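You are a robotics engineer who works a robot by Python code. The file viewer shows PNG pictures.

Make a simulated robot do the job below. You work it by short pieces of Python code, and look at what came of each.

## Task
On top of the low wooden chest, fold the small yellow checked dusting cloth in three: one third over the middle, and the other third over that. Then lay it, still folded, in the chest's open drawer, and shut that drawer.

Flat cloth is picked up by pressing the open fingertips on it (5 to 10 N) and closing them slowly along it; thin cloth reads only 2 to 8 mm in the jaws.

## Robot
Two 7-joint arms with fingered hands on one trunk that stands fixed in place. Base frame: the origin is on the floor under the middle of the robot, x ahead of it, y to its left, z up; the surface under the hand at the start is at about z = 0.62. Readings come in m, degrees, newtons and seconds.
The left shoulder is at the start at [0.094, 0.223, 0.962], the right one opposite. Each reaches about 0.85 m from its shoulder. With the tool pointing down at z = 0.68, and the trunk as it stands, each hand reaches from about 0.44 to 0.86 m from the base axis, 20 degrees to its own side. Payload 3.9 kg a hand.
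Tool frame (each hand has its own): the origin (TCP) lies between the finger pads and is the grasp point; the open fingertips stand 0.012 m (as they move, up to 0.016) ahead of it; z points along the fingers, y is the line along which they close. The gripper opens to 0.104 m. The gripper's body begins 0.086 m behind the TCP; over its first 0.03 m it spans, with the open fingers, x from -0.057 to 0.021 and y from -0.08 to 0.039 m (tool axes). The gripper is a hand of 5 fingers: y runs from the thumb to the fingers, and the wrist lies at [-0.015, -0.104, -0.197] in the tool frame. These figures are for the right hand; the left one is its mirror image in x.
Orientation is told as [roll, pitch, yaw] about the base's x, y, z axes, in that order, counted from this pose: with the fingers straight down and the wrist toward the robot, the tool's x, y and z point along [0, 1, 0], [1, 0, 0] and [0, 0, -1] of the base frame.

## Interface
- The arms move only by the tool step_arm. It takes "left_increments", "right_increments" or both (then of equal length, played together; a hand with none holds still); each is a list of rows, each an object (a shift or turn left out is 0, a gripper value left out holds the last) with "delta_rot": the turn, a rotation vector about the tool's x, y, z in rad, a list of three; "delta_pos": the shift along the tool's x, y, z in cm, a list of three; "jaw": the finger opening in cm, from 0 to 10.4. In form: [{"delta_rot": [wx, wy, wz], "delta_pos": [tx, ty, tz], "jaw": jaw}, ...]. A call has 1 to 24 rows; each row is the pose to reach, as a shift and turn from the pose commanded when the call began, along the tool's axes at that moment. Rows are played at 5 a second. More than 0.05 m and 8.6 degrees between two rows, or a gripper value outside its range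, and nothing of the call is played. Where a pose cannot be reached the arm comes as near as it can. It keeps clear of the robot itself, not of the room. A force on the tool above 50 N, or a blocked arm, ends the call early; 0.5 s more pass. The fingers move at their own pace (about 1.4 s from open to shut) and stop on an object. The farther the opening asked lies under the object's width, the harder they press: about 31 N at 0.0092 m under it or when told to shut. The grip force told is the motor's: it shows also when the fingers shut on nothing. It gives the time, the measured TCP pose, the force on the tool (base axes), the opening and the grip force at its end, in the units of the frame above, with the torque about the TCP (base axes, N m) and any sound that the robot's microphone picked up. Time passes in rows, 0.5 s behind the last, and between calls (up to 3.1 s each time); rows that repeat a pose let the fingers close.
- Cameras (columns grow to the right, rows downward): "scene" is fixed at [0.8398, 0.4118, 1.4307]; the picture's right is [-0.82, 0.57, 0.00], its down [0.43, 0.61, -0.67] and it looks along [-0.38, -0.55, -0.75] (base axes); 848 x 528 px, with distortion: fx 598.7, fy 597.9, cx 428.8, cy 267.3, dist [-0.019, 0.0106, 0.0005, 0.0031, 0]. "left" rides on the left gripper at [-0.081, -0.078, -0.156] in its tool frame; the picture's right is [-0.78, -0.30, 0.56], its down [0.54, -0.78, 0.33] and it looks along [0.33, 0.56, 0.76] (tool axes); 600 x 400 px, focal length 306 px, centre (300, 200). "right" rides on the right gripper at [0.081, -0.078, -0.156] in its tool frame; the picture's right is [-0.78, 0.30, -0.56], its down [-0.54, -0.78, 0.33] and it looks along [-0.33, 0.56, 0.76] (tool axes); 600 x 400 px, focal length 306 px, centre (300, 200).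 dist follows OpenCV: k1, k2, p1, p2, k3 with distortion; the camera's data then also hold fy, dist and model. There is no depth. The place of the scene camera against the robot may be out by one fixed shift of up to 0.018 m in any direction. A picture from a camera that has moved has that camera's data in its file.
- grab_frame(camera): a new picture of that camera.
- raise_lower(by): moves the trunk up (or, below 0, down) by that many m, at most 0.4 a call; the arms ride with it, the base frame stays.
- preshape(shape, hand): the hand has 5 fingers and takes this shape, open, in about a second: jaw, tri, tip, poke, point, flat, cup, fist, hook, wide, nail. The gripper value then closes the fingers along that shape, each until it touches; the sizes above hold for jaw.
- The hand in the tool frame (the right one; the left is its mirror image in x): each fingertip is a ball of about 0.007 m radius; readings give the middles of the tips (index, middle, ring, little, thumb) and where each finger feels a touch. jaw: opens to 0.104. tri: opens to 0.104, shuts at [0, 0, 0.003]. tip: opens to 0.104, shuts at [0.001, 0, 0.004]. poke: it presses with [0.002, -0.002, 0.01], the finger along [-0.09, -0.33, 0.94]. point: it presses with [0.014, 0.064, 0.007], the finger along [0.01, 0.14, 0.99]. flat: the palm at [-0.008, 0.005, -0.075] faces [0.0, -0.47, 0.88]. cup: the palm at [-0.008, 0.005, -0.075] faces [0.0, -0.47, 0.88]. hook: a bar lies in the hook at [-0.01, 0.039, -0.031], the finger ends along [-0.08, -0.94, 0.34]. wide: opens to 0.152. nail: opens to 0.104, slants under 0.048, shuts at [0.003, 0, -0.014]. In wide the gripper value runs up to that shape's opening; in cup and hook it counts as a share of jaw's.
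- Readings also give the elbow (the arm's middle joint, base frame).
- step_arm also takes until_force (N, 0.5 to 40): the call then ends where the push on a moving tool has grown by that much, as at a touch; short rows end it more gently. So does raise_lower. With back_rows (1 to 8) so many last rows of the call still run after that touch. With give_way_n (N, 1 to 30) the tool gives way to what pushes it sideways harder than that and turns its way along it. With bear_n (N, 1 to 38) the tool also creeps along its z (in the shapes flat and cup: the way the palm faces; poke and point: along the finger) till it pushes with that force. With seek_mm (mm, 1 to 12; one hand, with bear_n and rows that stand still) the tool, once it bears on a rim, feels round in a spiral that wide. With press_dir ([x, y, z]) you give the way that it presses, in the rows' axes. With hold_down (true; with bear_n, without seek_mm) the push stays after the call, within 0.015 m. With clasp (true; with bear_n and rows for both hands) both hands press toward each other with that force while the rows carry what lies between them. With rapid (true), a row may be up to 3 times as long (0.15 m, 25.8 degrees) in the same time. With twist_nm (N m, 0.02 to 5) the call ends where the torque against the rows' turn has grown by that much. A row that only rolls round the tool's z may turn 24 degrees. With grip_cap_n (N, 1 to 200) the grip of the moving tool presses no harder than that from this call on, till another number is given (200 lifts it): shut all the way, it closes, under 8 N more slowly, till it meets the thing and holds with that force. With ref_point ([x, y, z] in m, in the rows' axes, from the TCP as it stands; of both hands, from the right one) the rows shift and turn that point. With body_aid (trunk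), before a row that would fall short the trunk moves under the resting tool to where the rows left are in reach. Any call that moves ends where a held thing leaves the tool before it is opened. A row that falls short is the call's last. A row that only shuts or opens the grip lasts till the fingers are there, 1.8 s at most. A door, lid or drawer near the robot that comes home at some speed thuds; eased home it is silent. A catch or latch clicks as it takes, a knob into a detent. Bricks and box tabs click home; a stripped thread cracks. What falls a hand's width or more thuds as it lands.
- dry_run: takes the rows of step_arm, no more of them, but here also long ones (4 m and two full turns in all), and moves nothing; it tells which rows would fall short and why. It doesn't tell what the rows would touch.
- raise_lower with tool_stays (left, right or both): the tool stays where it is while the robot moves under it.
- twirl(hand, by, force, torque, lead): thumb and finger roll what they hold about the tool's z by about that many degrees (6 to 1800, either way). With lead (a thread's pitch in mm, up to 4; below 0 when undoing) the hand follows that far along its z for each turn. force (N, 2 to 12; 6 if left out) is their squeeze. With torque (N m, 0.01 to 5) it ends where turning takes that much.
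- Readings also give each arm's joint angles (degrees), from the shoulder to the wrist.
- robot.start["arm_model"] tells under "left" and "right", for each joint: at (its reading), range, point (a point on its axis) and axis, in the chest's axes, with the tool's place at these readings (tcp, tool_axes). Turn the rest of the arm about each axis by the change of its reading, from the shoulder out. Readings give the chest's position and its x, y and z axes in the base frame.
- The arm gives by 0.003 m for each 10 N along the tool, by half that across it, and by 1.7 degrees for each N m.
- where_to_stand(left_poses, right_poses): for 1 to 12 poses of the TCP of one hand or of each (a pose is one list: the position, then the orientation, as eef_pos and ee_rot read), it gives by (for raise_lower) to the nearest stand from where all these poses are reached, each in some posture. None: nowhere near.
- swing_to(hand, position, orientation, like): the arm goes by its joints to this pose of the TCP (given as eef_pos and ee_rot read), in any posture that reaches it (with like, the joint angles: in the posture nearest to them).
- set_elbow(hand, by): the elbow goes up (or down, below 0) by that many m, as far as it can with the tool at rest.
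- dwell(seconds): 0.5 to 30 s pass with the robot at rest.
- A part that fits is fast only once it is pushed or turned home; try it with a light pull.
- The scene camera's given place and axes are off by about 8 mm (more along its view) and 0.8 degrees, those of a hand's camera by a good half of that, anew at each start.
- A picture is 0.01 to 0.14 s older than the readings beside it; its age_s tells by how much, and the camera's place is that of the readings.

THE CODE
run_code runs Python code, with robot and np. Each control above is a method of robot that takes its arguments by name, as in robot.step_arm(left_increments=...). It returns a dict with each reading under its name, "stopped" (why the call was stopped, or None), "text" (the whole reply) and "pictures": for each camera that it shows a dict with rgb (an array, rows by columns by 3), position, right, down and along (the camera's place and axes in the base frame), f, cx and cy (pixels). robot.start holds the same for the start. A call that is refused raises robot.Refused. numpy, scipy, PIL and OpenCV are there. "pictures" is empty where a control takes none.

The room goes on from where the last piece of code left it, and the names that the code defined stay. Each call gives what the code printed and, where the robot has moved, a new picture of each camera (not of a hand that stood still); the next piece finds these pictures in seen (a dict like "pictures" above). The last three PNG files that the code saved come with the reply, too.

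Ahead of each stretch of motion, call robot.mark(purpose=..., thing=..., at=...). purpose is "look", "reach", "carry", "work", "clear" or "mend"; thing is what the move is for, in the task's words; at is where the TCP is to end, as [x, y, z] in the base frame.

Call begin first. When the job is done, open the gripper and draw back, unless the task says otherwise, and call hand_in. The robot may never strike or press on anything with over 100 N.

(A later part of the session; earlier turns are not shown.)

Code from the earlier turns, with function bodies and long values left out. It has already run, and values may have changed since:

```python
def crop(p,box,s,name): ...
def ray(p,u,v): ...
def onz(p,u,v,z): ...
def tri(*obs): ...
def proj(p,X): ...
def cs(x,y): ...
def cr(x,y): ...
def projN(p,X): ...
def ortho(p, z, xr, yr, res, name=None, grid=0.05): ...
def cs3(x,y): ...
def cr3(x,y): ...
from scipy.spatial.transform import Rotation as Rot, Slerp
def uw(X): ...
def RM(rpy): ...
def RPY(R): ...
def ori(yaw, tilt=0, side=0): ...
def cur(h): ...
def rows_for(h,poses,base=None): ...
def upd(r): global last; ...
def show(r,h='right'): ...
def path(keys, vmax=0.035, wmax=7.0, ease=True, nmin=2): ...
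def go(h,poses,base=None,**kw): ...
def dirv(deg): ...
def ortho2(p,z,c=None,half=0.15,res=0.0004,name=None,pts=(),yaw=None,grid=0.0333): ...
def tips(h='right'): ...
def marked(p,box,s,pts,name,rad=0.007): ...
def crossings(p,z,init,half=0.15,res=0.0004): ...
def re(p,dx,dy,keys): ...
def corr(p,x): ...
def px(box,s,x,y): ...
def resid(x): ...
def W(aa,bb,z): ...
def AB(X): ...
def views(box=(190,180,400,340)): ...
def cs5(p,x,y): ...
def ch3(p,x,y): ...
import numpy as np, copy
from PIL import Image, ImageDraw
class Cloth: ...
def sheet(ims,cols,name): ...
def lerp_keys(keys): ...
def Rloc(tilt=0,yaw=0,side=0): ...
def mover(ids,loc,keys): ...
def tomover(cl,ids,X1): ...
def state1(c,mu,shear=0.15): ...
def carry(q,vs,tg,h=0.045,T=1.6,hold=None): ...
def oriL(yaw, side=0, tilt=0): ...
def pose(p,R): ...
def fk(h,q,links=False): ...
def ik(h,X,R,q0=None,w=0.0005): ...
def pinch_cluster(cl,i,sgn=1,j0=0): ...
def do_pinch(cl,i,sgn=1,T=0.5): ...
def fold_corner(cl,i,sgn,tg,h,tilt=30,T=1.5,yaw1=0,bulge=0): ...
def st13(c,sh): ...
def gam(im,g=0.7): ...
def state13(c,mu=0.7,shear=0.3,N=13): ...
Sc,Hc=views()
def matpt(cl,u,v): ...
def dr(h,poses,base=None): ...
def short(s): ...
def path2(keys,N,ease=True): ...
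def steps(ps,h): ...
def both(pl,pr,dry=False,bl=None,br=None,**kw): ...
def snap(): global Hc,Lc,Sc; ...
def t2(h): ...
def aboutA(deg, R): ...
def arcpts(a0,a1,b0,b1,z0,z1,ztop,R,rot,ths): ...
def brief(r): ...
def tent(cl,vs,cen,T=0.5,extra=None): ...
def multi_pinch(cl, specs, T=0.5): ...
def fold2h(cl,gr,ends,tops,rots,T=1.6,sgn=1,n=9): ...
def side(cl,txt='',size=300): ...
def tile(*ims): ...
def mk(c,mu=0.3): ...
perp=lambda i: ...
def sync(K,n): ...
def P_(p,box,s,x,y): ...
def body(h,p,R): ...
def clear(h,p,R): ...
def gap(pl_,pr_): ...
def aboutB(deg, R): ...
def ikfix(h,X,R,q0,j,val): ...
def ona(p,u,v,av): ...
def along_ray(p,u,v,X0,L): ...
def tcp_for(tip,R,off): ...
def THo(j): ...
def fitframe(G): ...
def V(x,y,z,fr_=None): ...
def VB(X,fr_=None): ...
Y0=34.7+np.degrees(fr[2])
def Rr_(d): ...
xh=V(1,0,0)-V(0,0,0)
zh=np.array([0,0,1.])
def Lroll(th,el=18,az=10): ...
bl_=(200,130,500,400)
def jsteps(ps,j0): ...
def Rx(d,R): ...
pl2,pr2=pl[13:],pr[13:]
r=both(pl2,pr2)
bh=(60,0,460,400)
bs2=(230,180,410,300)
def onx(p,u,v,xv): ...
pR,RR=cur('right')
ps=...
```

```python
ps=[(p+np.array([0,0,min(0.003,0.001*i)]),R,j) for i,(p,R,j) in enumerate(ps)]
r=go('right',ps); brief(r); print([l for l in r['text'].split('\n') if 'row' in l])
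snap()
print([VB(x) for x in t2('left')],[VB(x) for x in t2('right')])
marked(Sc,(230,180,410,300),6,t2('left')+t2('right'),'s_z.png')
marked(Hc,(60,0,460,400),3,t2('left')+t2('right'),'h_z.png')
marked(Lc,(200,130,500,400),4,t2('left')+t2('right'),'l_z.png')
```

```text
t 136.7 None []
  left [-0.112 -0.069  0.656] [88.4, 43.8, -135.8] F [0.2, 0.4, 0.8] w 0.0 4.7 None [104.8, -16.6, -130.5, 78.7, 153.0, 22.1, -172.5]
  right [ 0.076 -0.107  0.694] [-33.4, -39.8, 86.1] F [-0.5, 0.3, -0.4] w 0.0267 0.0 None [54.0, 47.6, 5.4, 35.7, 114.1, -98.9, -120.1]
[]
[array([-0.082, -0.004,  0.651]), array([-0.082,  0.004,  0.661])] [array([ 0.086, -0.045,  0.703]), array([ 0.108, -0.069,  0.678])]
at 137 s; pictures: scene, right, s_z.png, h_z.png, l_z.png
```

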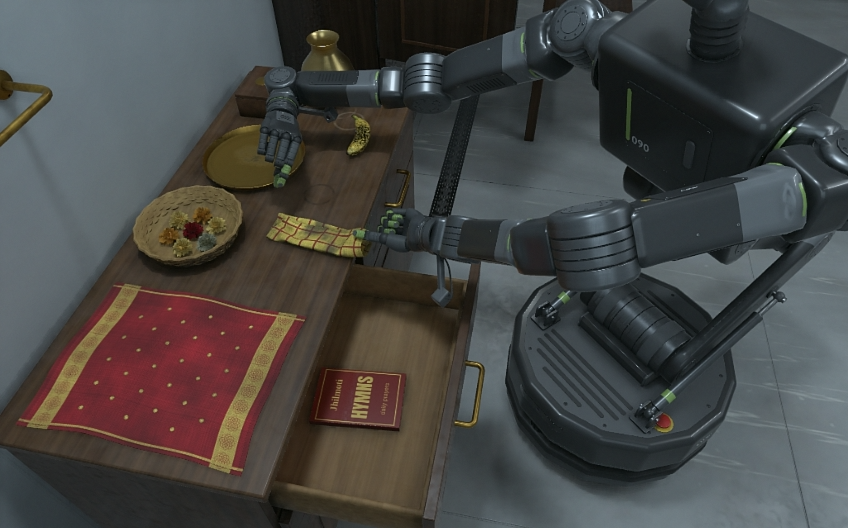

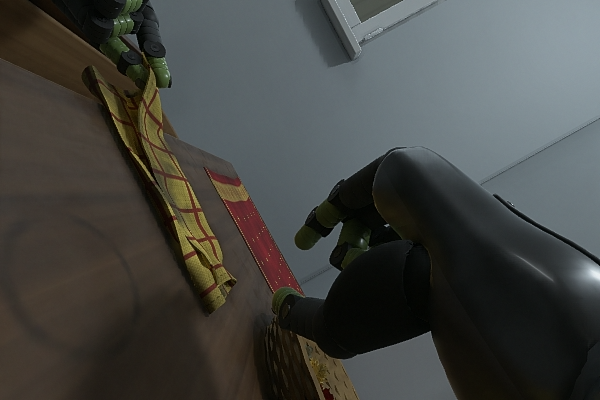

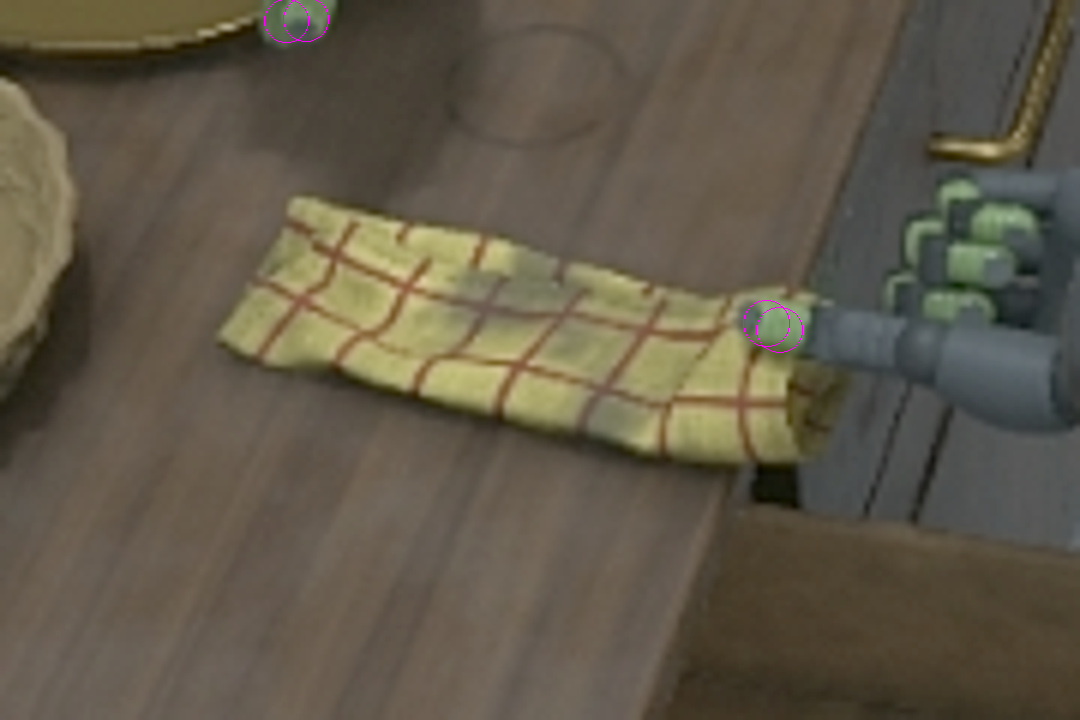

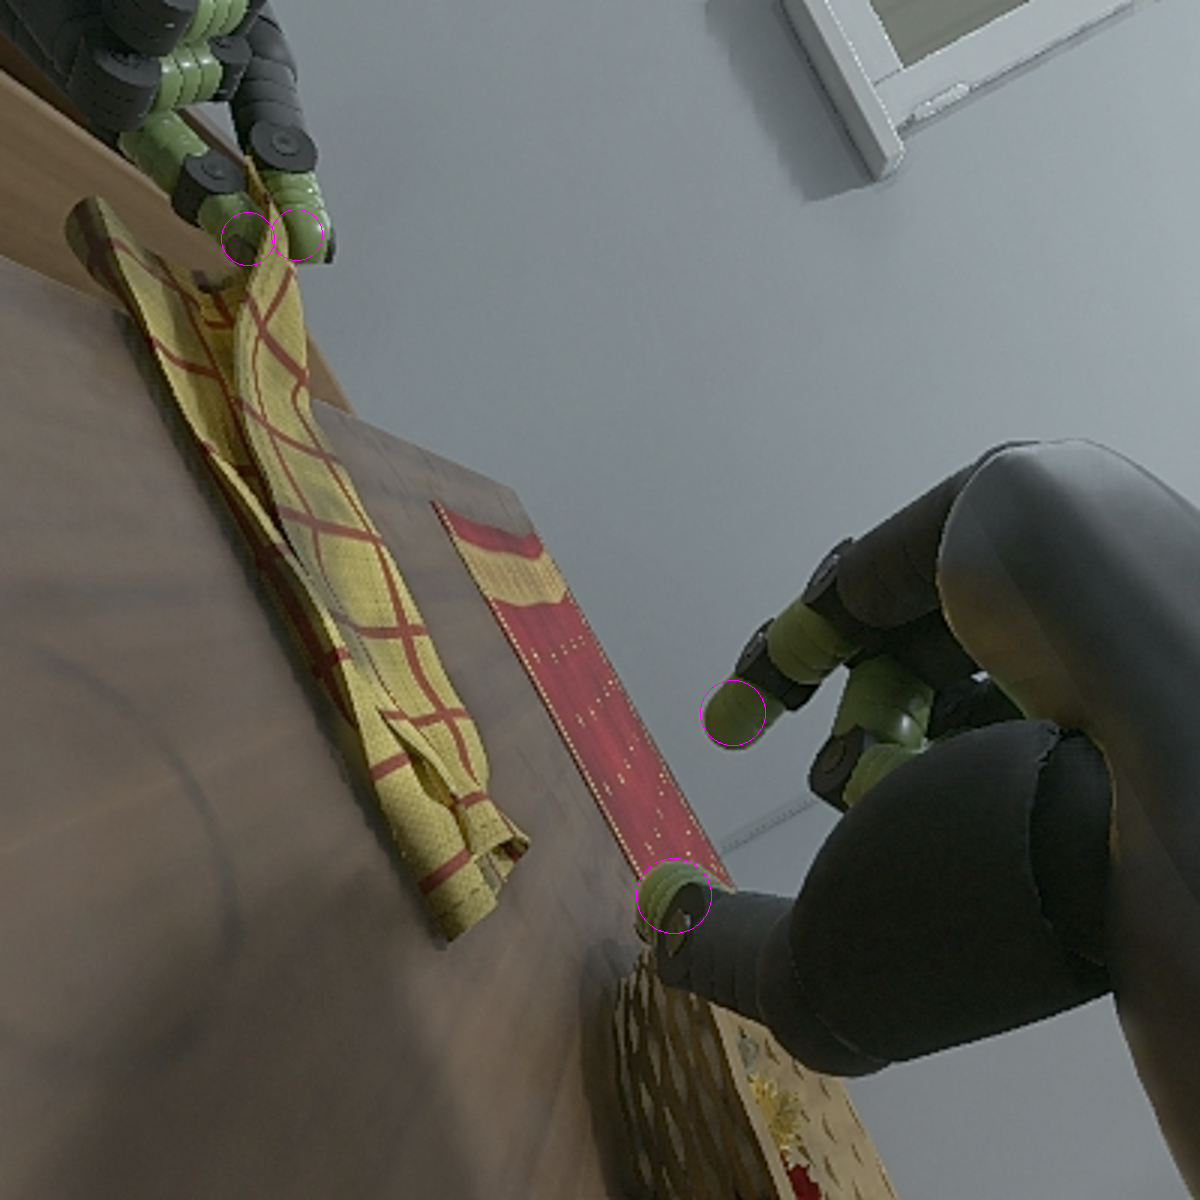

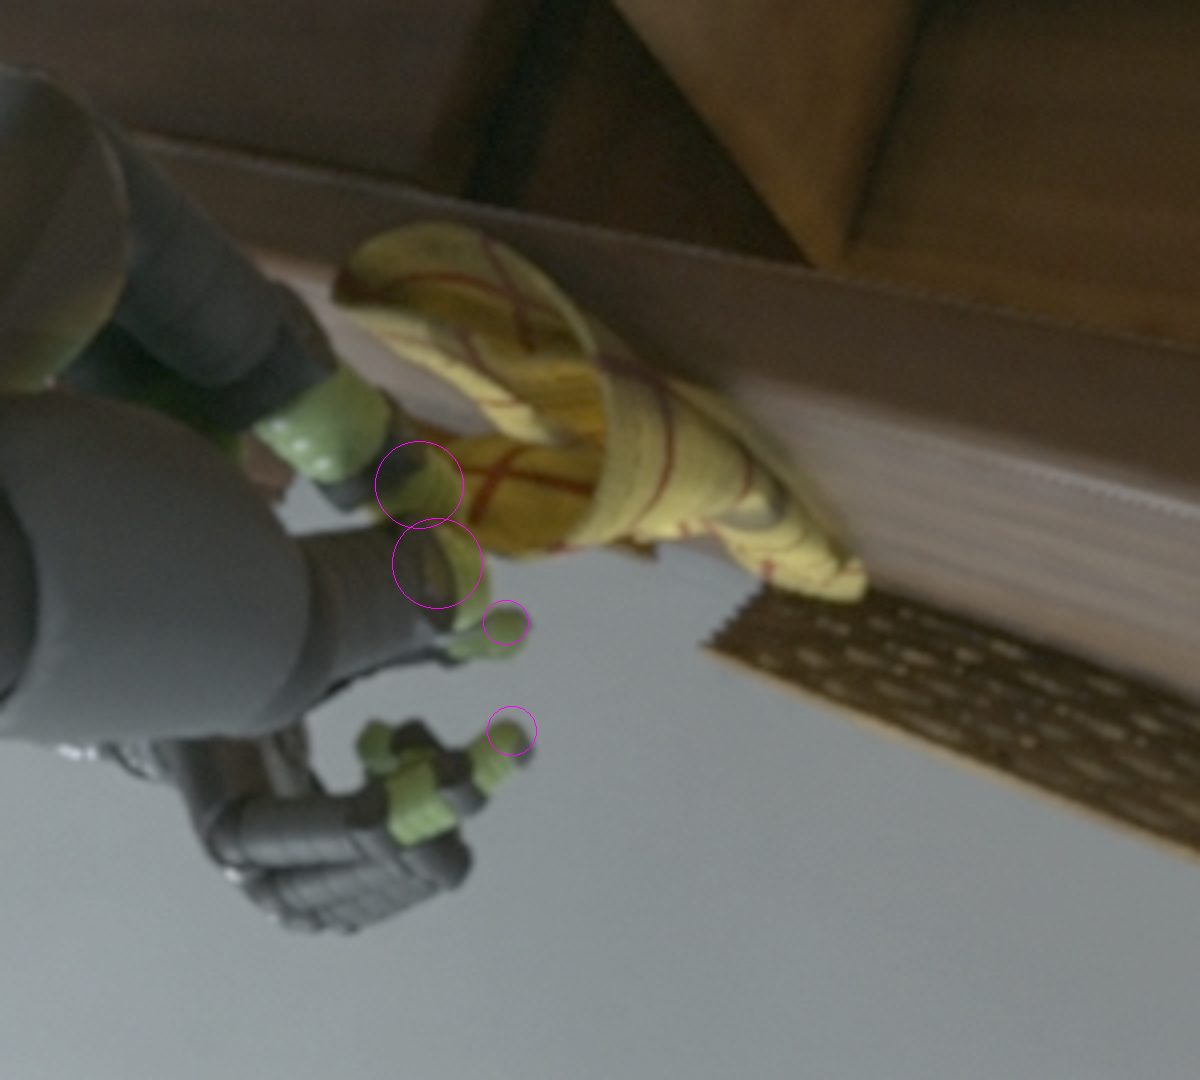

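```python
for k,h,s in [('L2 s186',(262,415),(648,332)),('L3 s186',(318,527),(567,313)),('L4 s186',(352,630),(492,303)),('L5 s186',(410,722),(408,285)),
 ('L2 s157',(335,462),(607,388)),('L3 s157',(378,538),(522,363)),('L4 s157',(405,630),(447,358)),('L5 s157',(452,715),(372,333)),('L6 s157',(487,797),(302,298)),
 ('L2 e',(238,402),(662,303)),('L3 e',(280,513),(580,292)),('L5 e',(383,712),(428,260)),('L6 e',(455,803),(352,222)),('f1 L5',(400,760),(405,230)),('far f1',(452,938),(292,197)),('far f2',(530,845),(218,340))]:
    X,e=tri(P_(Hc,bh,3,*h),P_(Sc,bs2,6,*s)); print(k,VB(X),e)
print('fold2',[VB(onz(*P_(Sc,bs2,6,*xy),0.628))[:2] for xy in [(665,455),(583,432),(500,415),(418,395),(338,366),(260,360),(218,340)]])
print('fold1',[VB(onz(*P_(Sc,bs2,6,*xy),0.633))[:2] for xy in [(652,286),(565,262),(487,237),(408,224),(325,203),(292,197)]])
ortho2(Sc,0.632,c=V(0,0,0),half=0.13,res=0.0003,yaw=Y0,name='o.png')
```

```text
L2 s186 [-0.036 -0.008  0.634] [0.0008, 0.0008]
L3 s186 [-0.006 -0.01   0.632] [0.0015, 0.0015]
L4 s186 [ 0.022 -0.011  0.628] [0.0018, 0.0018]
L5 s186 [ 0.05  -0.011  0.63 ] [0.0013, 0.0013]
L2 s157 [-0.03   0.021  0.635] [0.0024, 0.0024]
L3 s157 [-0.003  0.018  0.637] [0.001, 0.001]
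L4 s157 [0.024 0.018 0.631] [0.0012, 0.0012]
L5 s157 [0.051 0.014 0.632] [0.0018, 0.0018]
L6 s157 [0.077 0.007 0.633] [0.0002, 0.0002]
L2 e [-0.036 -0.021  0.634] [0.0008, 0.0008]
L3 e [-0.007 -0.022  0.631] [0.0006, 0.0006]
L5 e [ 0.047 -0.023  0.63 ] [0.0001, 0.0001]
L6 e [ 0.074 -0.027  0.636] [0.0, 0.0]
f1 L5 [ 0.059 -0.032  0.631] [0.0004, 0.0004]
far f1 [ 0.101 -0.04   0.627] [0.002, 0.002]
far f2 [0.096 0.029 0.63 ] [0.0001, 0.0001]
fold2 [array([-0.057,  0.035]), array([-0.029,  0.033]), array([-0.002,  0.033]), array([0.026, 0.032]), array([0.056, 0.027]), array([0.081, 0.031]), array([0.097, 0.027])]
fold1 [array([-0.029, -0.028]), array([ 0.002, -0.031]), array([ 0.031, -0.035]), array([ 0.058, -0.034]), array([ 0.088, -0.036]), array([ 0.099, -0.035])]
at 137 s; pictures: o.png
```

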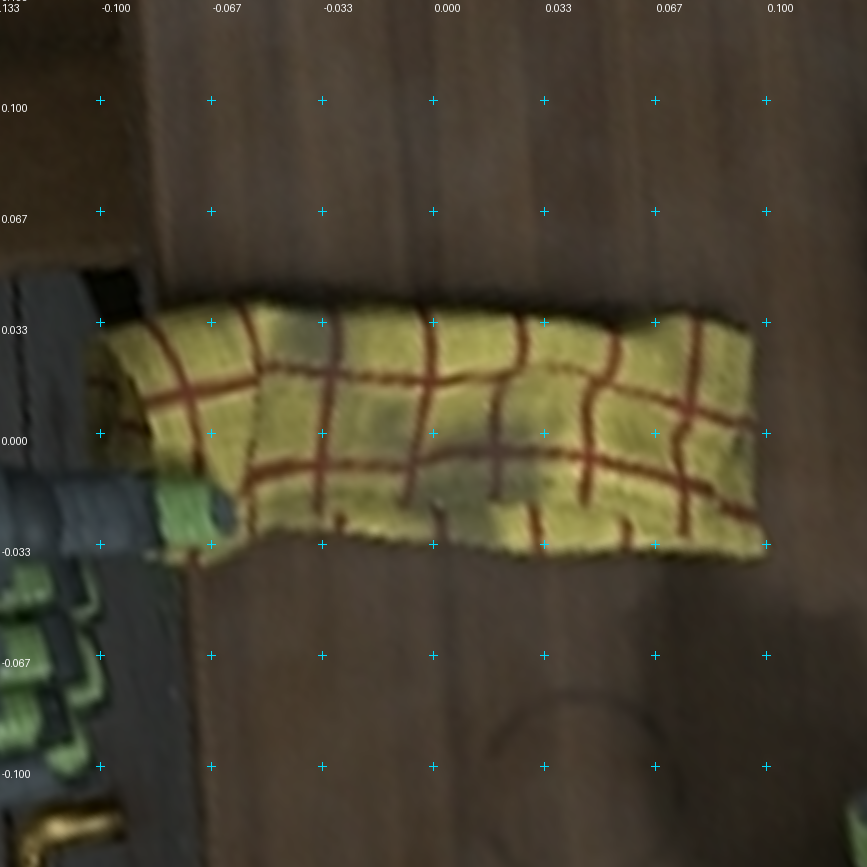

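```python
pL,RL=cur('left'); pR,RR=cur('right')
RD=ori(Y0-2,1.2)
a1=path2([(pR,RR,2.6),(V(0.085,-0.025,0.680),Slerp([0,1],Rot.from_matrix([RR,RD]))(0.6).as_matrix(),3.6),(V(0.076,-0.004,0.652),RD,4.1)],11)
pr=a1+[(V(0.076,-0.004,0.640),RD,4.1),(V(0.076,-0.004,0.6325),RD,4.1),(V(0.076,-0.004,0.6325),RD,4.1),(V(0.074,-0.004,0.644),RD,4.1),(V(0.060,-0.003,0.655),RD,4.1),(V(0.036,-0.001,0.655),RD,4.1),(V(0.022,0,0.646),RD,4.1),(V(0.020,0,0.638),RD,4.1),(V(0.020,0,0.6325),RD,4.1),(V(0.020,0,0.6325),RD,4.1),(V(0.020,0,0.644),RD,4.1),(V(0.020,-0.003,0.662),RD,4.1),(V(0.018,-0.012,0.682),RD,4.1)]
pr=jsteps(pr,2.6)
y_=RL[:,1]; q=pL-0.004*y_
RS2=Lroll(0,12,12)
pre2=tcp_for(V(-0.128,0.0,0.597),RS2,THo(5.0))
pl=[(pL-0.002*y_,RL,0.7),(q,RL,1.4),(q-0.007*xh-0.002*zh,RL,1.4),(q-0.018*xh-0.002*zh,Lroll(127,20,16),1.4),(q-0.030*xh+0.001*zh,Lroll(122,20,16),1.4)]
pl+=path2([pl[-1],(V(-0.135,0.003,0.668),Lroll(90,21,16),2.2),(V(-0.138,0.002,0.664),Lroll(55,20,15),3.2),(V(-0.130,-0.002,0.645),Lroll(22,15,13),4.4),(pre2,RS2,5.0)],19)
pl=jsteps(pl,0)
print(len(pl),len(pr),[x[2] for x in pl],[x[2] for x in pr])
print(dr('left',pl),dr('right',pr),steps(pl,'left'),steps(pr,'right'))
print([clear('right',*x[:2])[0][0] for x in pr]); print([gap(x,y)[0] for x,y in zip(pl,pr)]); print([clear('left',*x[:2])[0][0] for x in pl])
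for x in pl[6::3]+[pl[-1]]: print({k:uw(v[0]) for k,v in body('left',*x[:2]).items() if k in('wrist','cam','idx pip','th base')})
```

```text
24 24 [0.7, 1.4, 1.4, 1.4, 1.4, 1.4, 1.4, 1.76, 1.76, 1.76, 2.28, 2.28, 2.71, 2.71, 3.16, 3.16, 3.7, 3.7, 4.22, 4.22, 4.61, 4.61, 4.61, 5.0] [2.6, 2.6, 2.99, 2.99, 3.34, 3.34, 3.34, 3.34, 3.34, 3.34, 4.1, 4.1, 4.1, 4.1, 4.1, 4.1, 4.1, 4.1, 4.1, 4.1, 4.1, 4.1, 4.1, 4.1]
every row is in reach |  every row is in reach |  [0.012 7.982] [0.024 6.642]
[0.06, 0.061, 0.062, 0.062, 0.061, 0.06, 0.058, 0.054, 0.048, 0.039, 0.033, 0.022, 0.015, 0.015, 0.026, 0.037, 0.037, 0.028, 0.02, 0.015, 0.015, 0.026, 0.044, 0.064]
[0.168, 0.166, 0.169, 0.176, 0.183, 0.183, 0.184, 0.173, 0.162, 0.152, 0.144, 0.138, 0.134, 0.135, 0.139, 0.134, 0.12, 0.109, 0.104, 0.101, 0.102, 0.112, 0.114, 0.112]
[0.019, 0.02, 0.023, 0.033, 0.046, 0.05, 0.054, 0.059, 0.064, 0.068, 0.07, 0.071, 0.072, 0.073, 0.073, 0.072, 0.069, 0.065, 0.06, 0.055, 0.049, 0.041, 0.034, 0.028]
{'idx pip': array([0.498, 0.113, 0.648]), 'th base': array([0.442, 0.188, 0.706]), 'wrist': array([0.343, 0.211, 0.754]), 'cam': array([0.368, 0.238, 0.653])}
{'idx pip': array([0.491, 0.109, 0.666]), 'th base': array([0.431, 0.192, 0.708]), 'wrist': array([0.336, 0.217, 0.761]), 'cam': array([0.347, 0.217, 0.654])}
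{'idx pip': array([0.494, 0.107, 0.682]), 'th base': array([0.426, 0.191, 0.703]), 'wrist': array([0.333, 0.221, 0.758]), 'cam': array([0.334, 0.185, 0.656])}
{'idx pip': array([0.502, 0.111, 0.694]), 'th base': array([0.423, 0.188, 0.693]), 'wrist': array([0.33 , 0.224, 0.745]), 'cam': array([0.33 , 0.154, 0.664])}
{'idx pip': array([0.513, 0.119, 0.692]), 'th base': array([0.424, 0.18 , 0.671]), 'wrist': array([0.33 , 0.221, 0.715]), 'cam': array([0.336, 0.127, 0.664])}
{'idx pip': array([0.53 , 0.129, 0.683]), 'th base': array([0.434, 0.173, 0.651]), 'wrist': array([0.337, 0.217, 0.686]), 'cam': array([0.352, 0.113, 0.665])}
{'idx pip': array([0.542, 0.135, 0.675]), 'th base': array([0.443, 0.17 , 0.639]), 'wrist': array([0.346, 0.215, 0.671]), 'cam': array([0.364, 0.109, 0.664])}
at 137 s; pictures: scene
```

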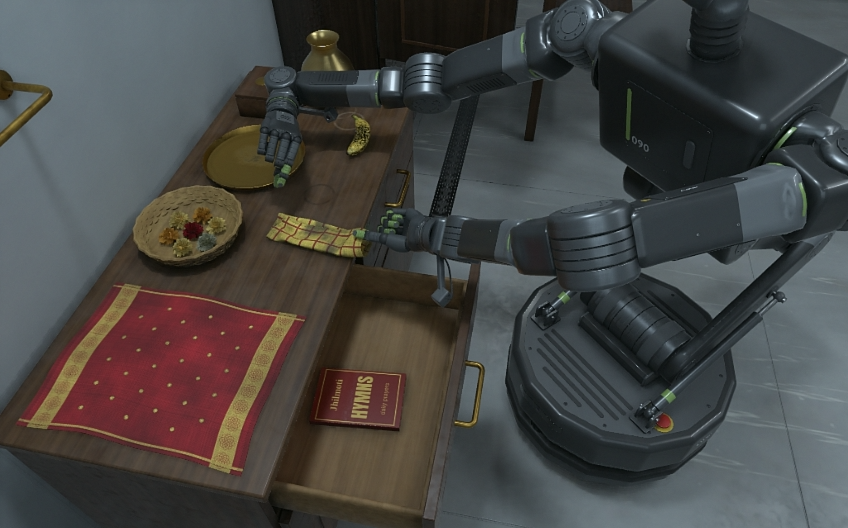

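```python
robot.mark(purpose='work',thing='creases of the folded yellow checked dusting cloth',at=V(0.076,-0.004,0.6325).tolist())
r=both(pl[:11],pr[:11]); brief(r); print([l for l in r['text'].split('\n') if 'row' in l])
snap()
print([VB(x) for x in t2('left')],[VB(x) for x in t2('right')])
marked(Sc,(230,180,410,300),6,t2('left')+t2('right'),'s_z.png')
marked(Hc,(0,0,400,400),3,t2('left')+t2('right'),'h_z.png')
marked(Lc,(200,130,500,400),4,t2('left')+t2('right'),'l_z.png')
```

```text
t 139.9 None []
  left [-0.161 -0.067  0.669] [70.2, 7.8, -128.7] F [0.3, -0.4, 0.2] w 0.0218 0.0 None [95.5, -1.3, -114.1, 92.2, 164.1, 22.1, -163.5]
  right [ 0.05  -0.052  0.653] [0.1, -1.3, 38.5] F [0.5, 0.0, -0.2] w 0.0393 0.1 None [53.6, 52.9, -19.9, 72.6, 80.3, -71.0, -43.0]
[]
[array([-0.128, -0.013,  0.664]), array([-0.135,  0.023,  0.67 ])] [array([0.077, 0.026, 0.649]), array([ 0.076, -0.03 ,  0.649])]
at 140 s; pictures: scene, right, left, s_z.png, h_z.png, l_z.png
```

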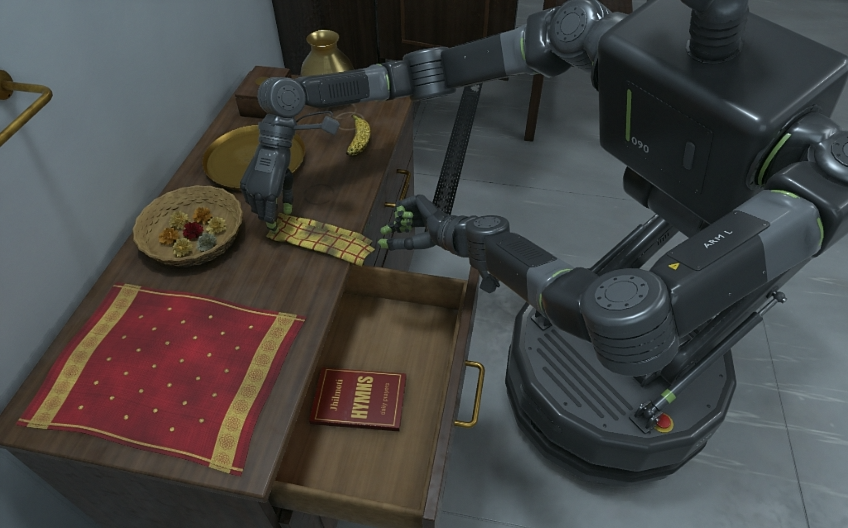

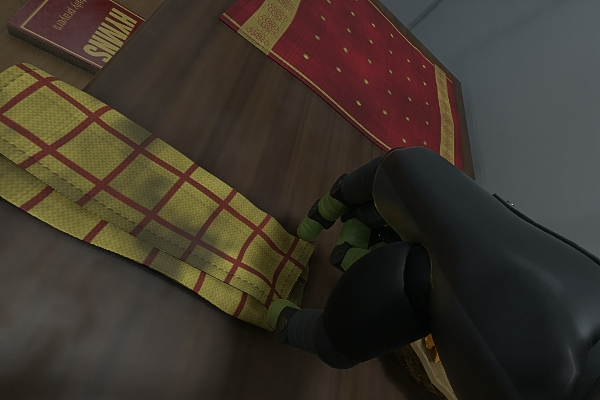

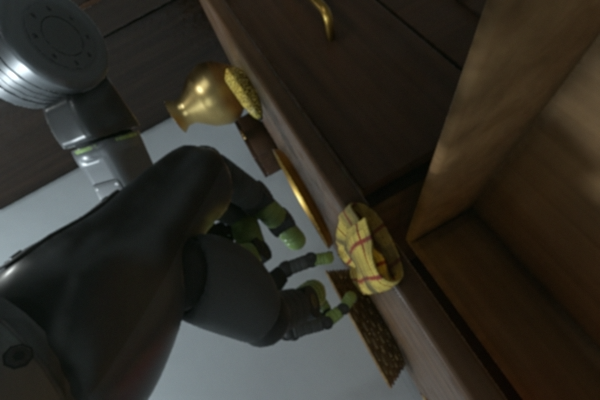

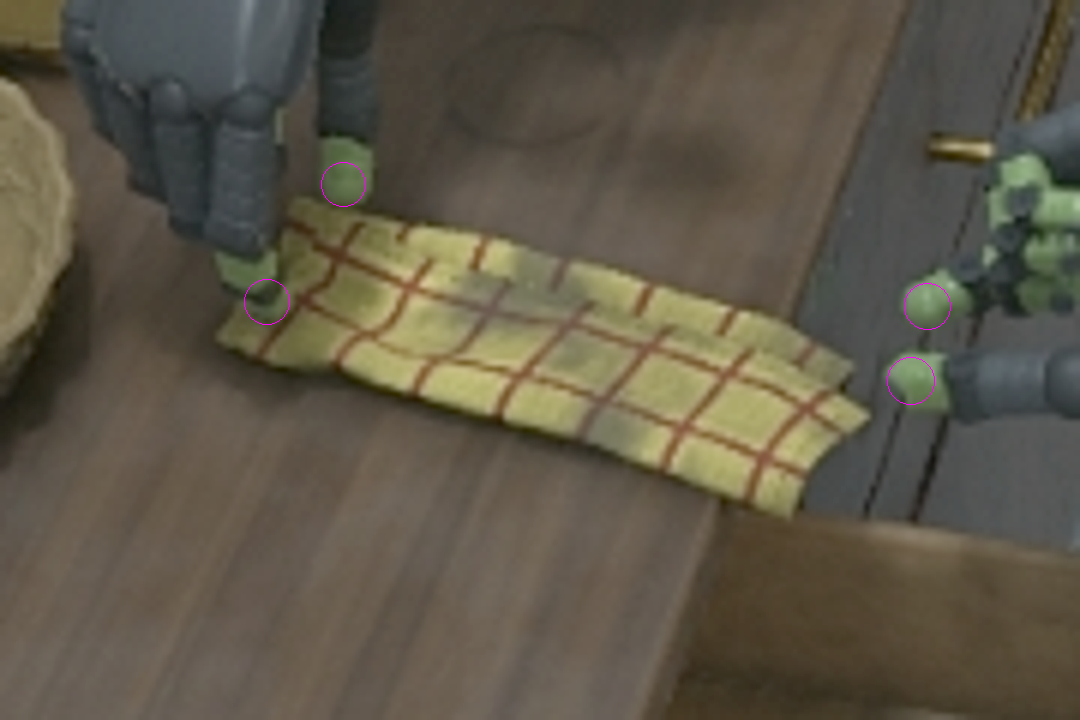

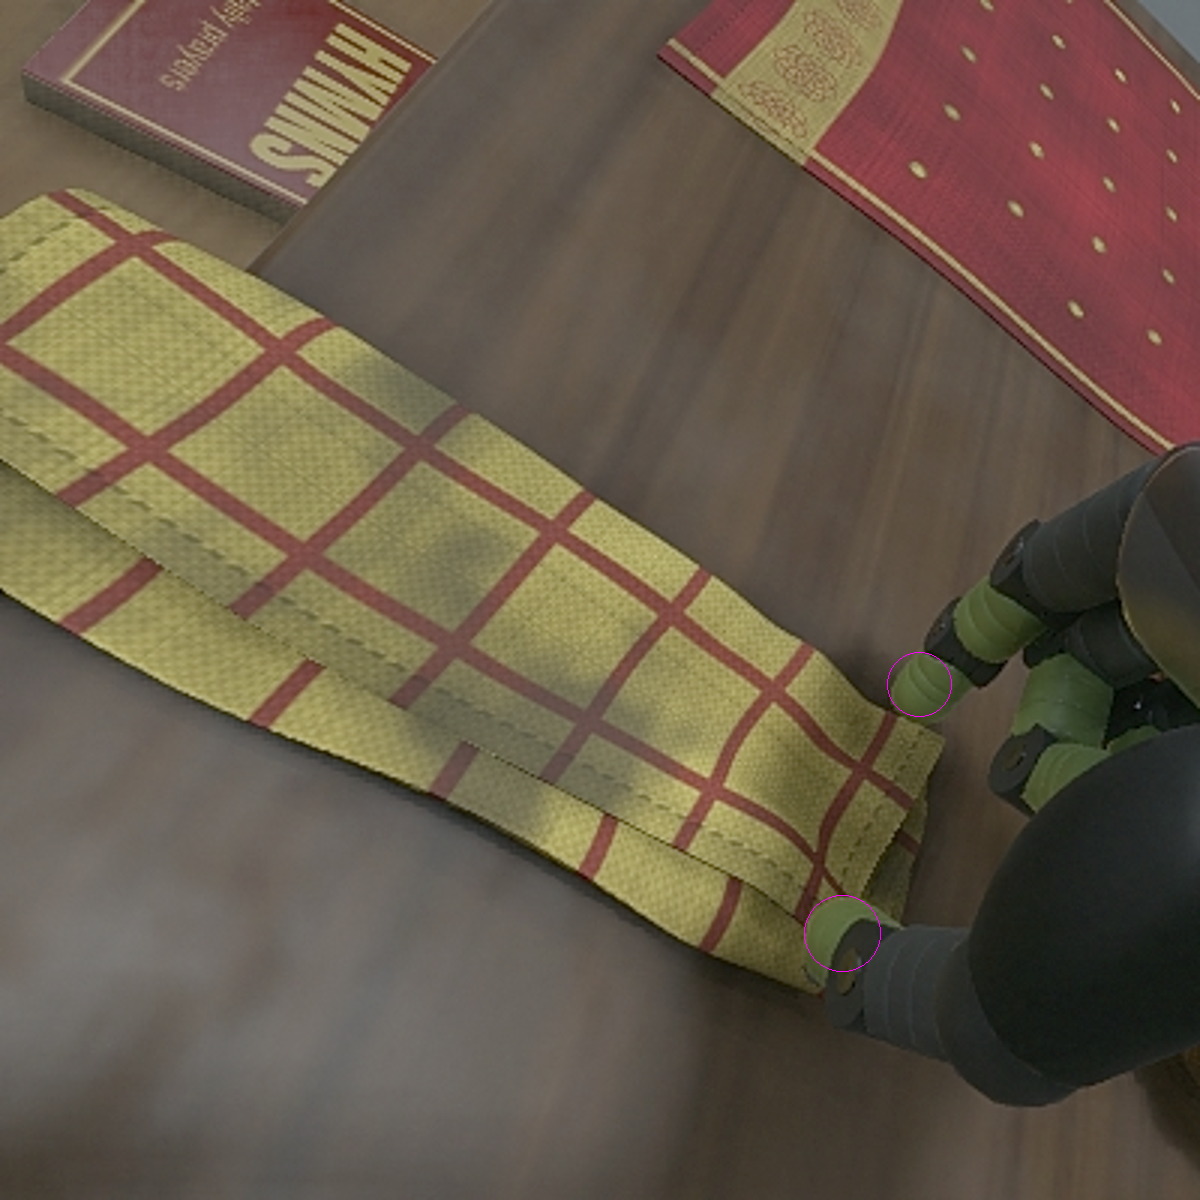

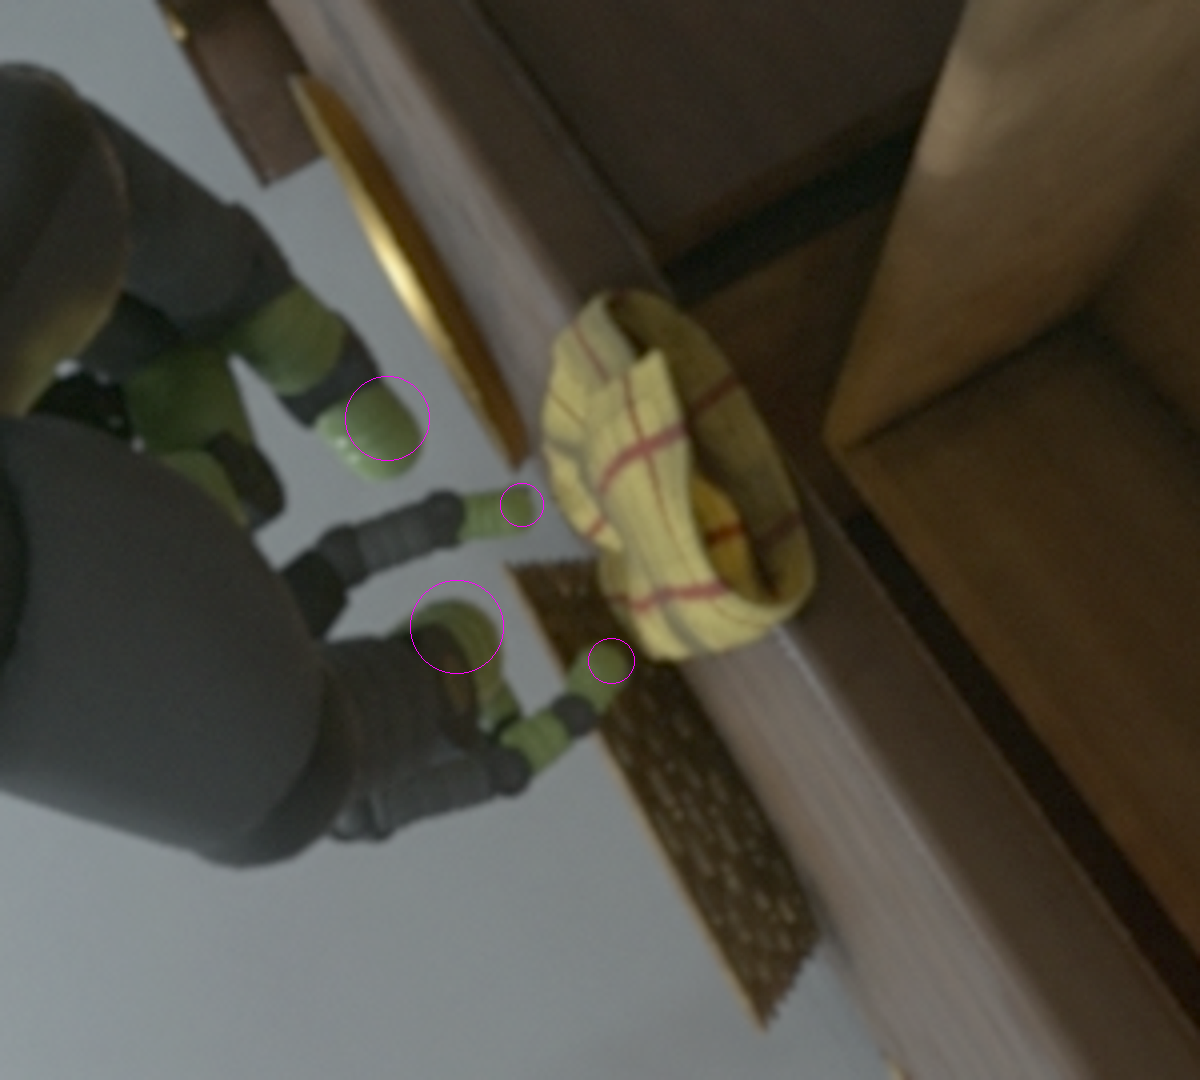

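```python
print(dr('left',pl[11:]))
r=both(pl[11:],pr[11:]); brief(r); print([l for l in r['text'].split('\n') if 'row' in l])
snap()
print([VB(x) for x in t2('left')],[VB(x) for x in t2('right')])
marked(Sc,(230,180,410,300),6,t2('left')+t2('right'),'s_z.png')
marked(Hc,(0,0,400,400),3,t2('left')+t2('right'),'h_z.png')
marked(Lc,(200,130,500,400),4,t2('left')+t2('right'),'l_z.png')
```

```text
every row is in reach | 
t 143.0 None []
  left [-0.137 -0.071  0.622] [-0.4, -50.2, -61.5] F [1.4, -0.5, 0.7] w 0.0493 0.0 None [50.8, -2.4, -73.2, 75.8, 134.8, 8.1, -102.9]
  right [-0.008 -0.07   0.681] [-0.7, -0.9, 38.0] F [-0.3, 0.3, -0.5] w 0.0411 0.0 None [43.8, 59.8, -16.3, 92.0, 80.2, -69.2, -29.3]
[]
[array([-0.087, -0.008,  0.644]), array([-0.13 ,  0.001,  0.594])] [array([0.019, 0.013, 0.678]), array([ 0.017, -0.042,  0.677])]
at 143 s; pictures: scene, right, left, s_z.png, h_z.png, l_z.png
```

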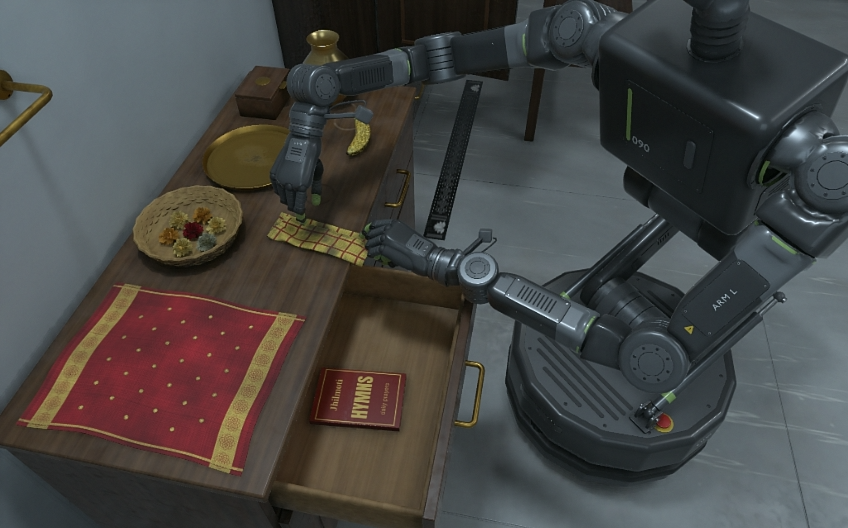

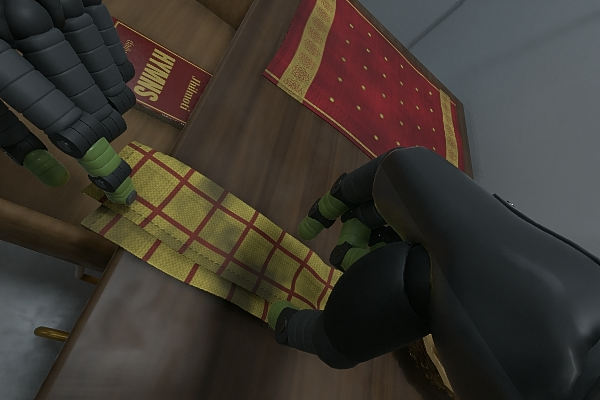

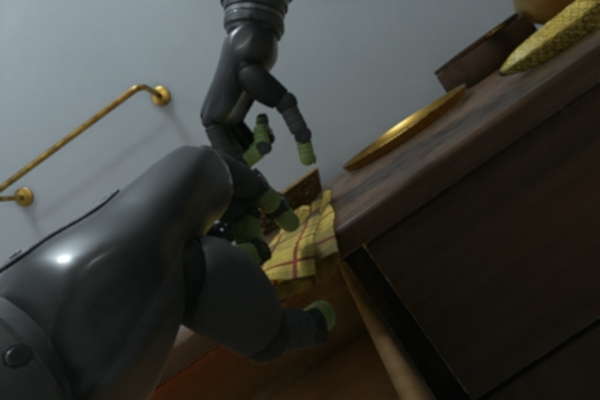

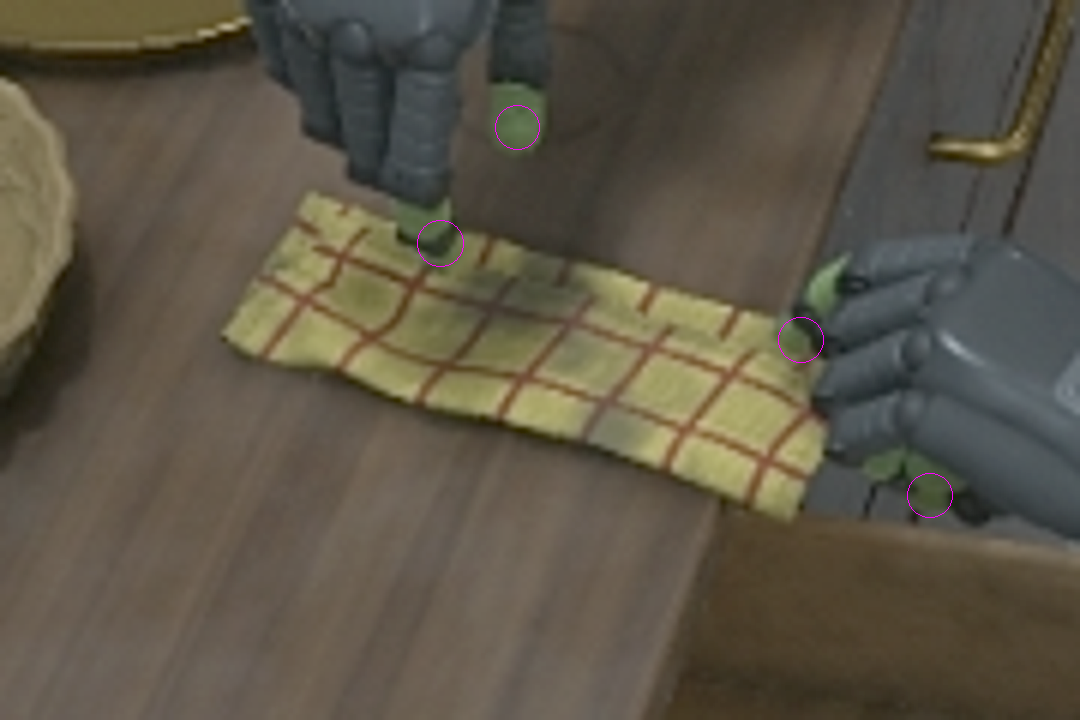

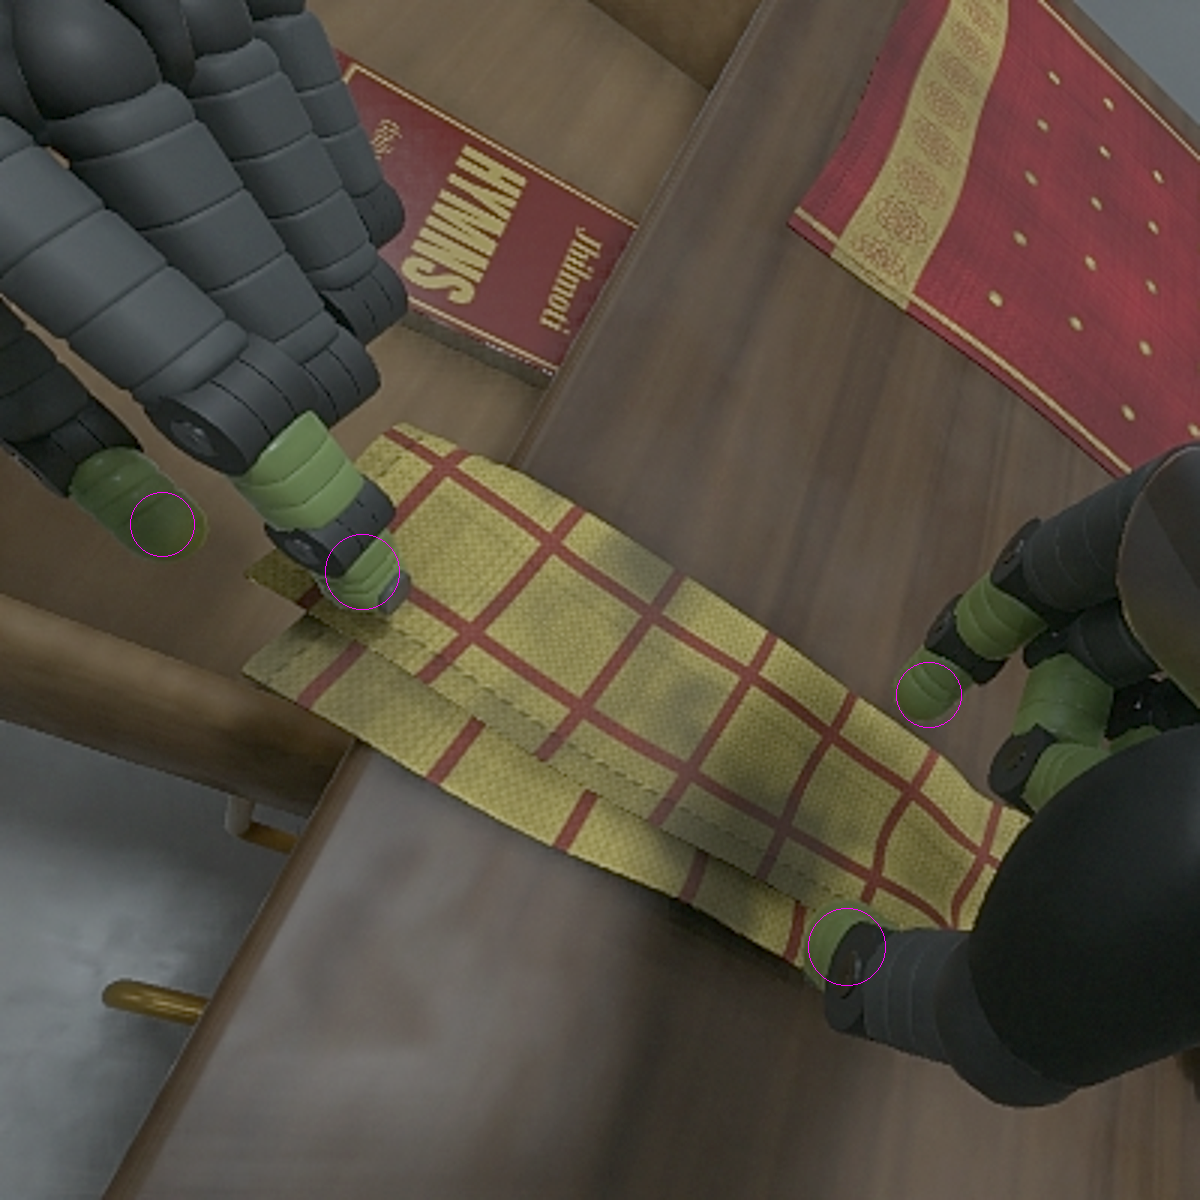

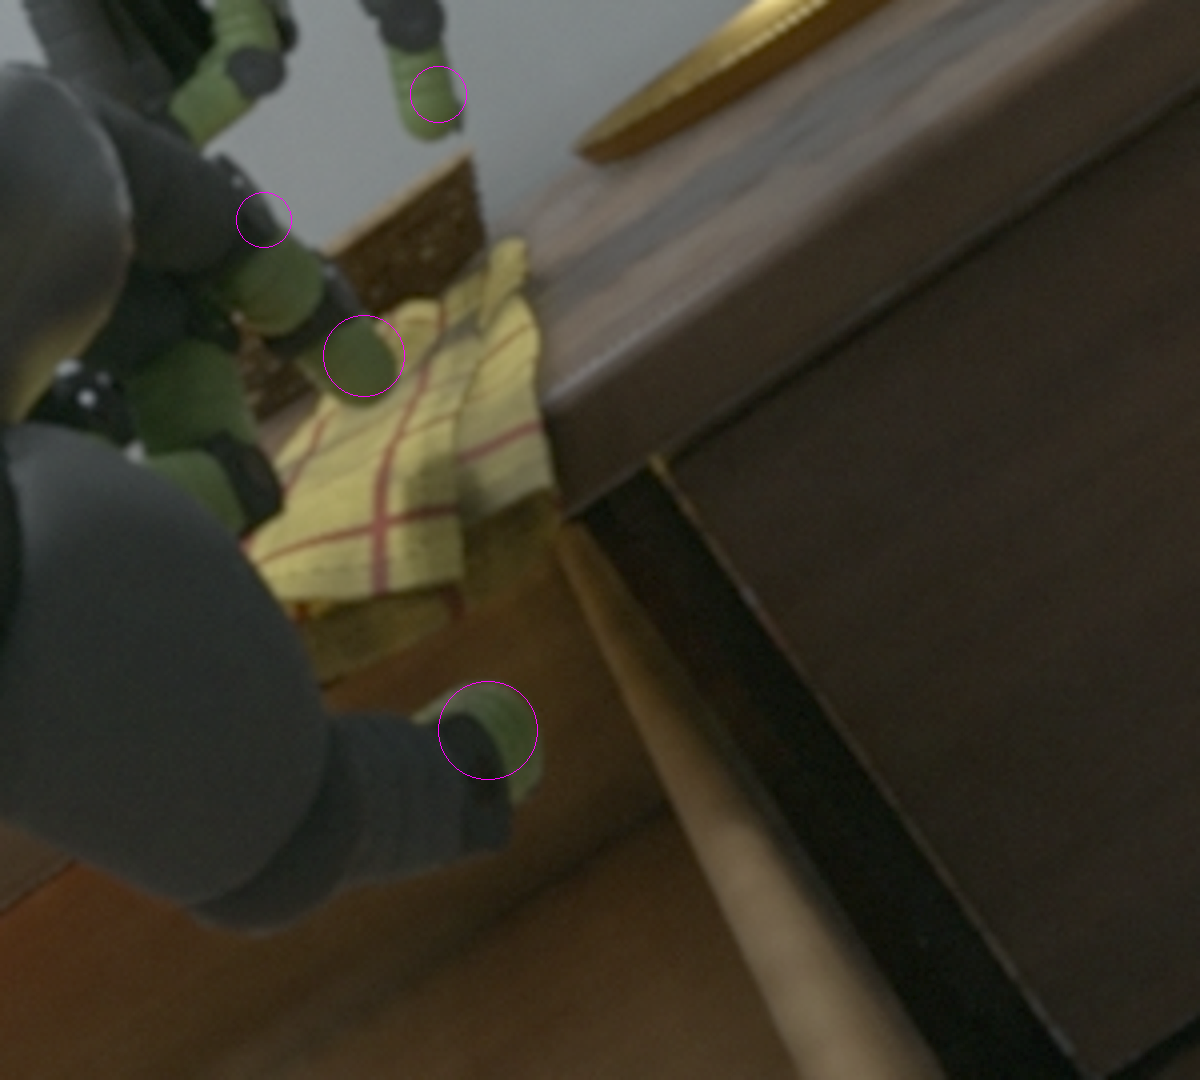

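```python
bh=(0,0,400,400)
Lc2=dict(Lc); obs=[(t2('left')[1],(483,732)),(t2('left')[0],(352,362)),(t2('right')[1],(428,108))]
d=np.mean([np.array(P_(Lc,bl_,4,*xy)[1:])-proj(Lc,X) for X,xy in obs],0); Lc2['cx']=Lc['cx']+d[0]; Lc2['cy']=Lc['cy']+d[1]; print(d)
for k,h,l in [('f2 corner',(246,575),(463,580)),('f2 L0 e',(303,603),(457,510)),('f1 corner',(242,668),(553,488)),('f1 L0 out',(303,705),(538,428)),('f2 L1 s186',(472,632),(398,435))]:
    X,e=tri(P_(Hc,bh,3,*h),P_(Lc2,bl_,4,*l)); print(k,VB(X),e)
for k,h,s in [('L0 s157',(448,467),(768,460)),('L1 s157',(555,540),(683,428)),('L1 s186',(472,632),(735,373)),('L1 e',(423,678),(750,353)),('L2 e',(542,755),(668,330)),('L3 e',(655,822),(590,303)),('L4 e',(762,875),(512,282)),('L1 f1',(433,780),(738,311)),('L2 f1',(560,848),(655,286)),('L3 f1',(688,900),(570,262)),('near f2',(400,425),(792,518))]:
    X,e=tri(P_(Hc,bh,3,*h),P_(Sc,bs2,6,*s)); print(k,VB(X),e)
print('base edge',[VB(onx(*P_(Lc2,bl_,4,*xy),-0.097)) for xy in [(458,617),(325,685),(540,560)]])
print('front edge',[VB(onz(*P_(Hc,bh,3,*xy),0.62)) for xy in [(358,742),(515,460),(200,1010)]],[uw(onz(*P_(Hc,bh,3,*xy),0.62)) for xy in [(105,1195),(358,742),(515,460),(765,0)]])
im=Image.fromarray(Sc['rgb']).crop((260,240,520,528)).resize((1040,1152),Image.BICUBIC); im=Image.fromarray((255*(np.asarray(im)/255.)**0.6).astype('u1')); im.save('d.png')
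```

```text
[-2.261  1.747]
f2 corner [-0.108 -0.006  0.608] [0.0, 0.0]
f2 L0 e [-0.096 -0.008  0.615] [0.0005, 0.0005]
f1 corner [-0.098 -0.024  0.61 ] [0.0004, 0.0004]
f1 L0 out [-0.084 -0.027  0.616] [0.0001, 0.0001]
f2 L1 s186 [-0.065 -0.002  0.626] [0.0005, 0.0005]
L0 s157 [-0.088  0.03   0.629] [0.0003, 0.0003]
L1 s157 [-0.06   0.026  0.631] [0.0005, 0.0005]
L1 s186 [-0.066 -0.002  0.629] [0.0005, 0.0005]
L1 e [-0.067 -0.014  0.626] [0.0009, 0.0009]
L2 e [-0.039 -0.018  0.625] [0.0012, 0.0012]
L3 e [-0.011 -0.021  0.627] [0.0007, 0.0007]
L4 e [ 0.017 -0.022  0.628] [0.0002, 0.0002]
L1 f1 [-0.056 -0.032  0.625] [0.0002, 0.0002]
L2 f1 [-0.027 -0.034  0.627] [0.0004, 0.0004]
L3 f1 [ 0.002 -0.034  0.63 ] [0.0001, 0.0001]
near f2 [-0.101  0.04   0.617] [0.0017, 0.0017]
base edge [array([-0.097,  0.002,  0.6  ]), array([-0.097,  0.027,  0.603]), array([-0.097, -0.015,  0.6  ])]
front edge [array([-0.072, -0.03 ,  0.62 ]), array([-0.078,  0.046,  0.62 ]), array([-0.069, -0.081,  0.62 ])] [array([0.584, 0.031, 0.62 ]), array([0.585, 0.109, 0.62 ]), array([0.585, 0.185, 0.62 ]), array([0.584, 0.417, 0.62 ])]
at 143 s; pictures: d.png
```

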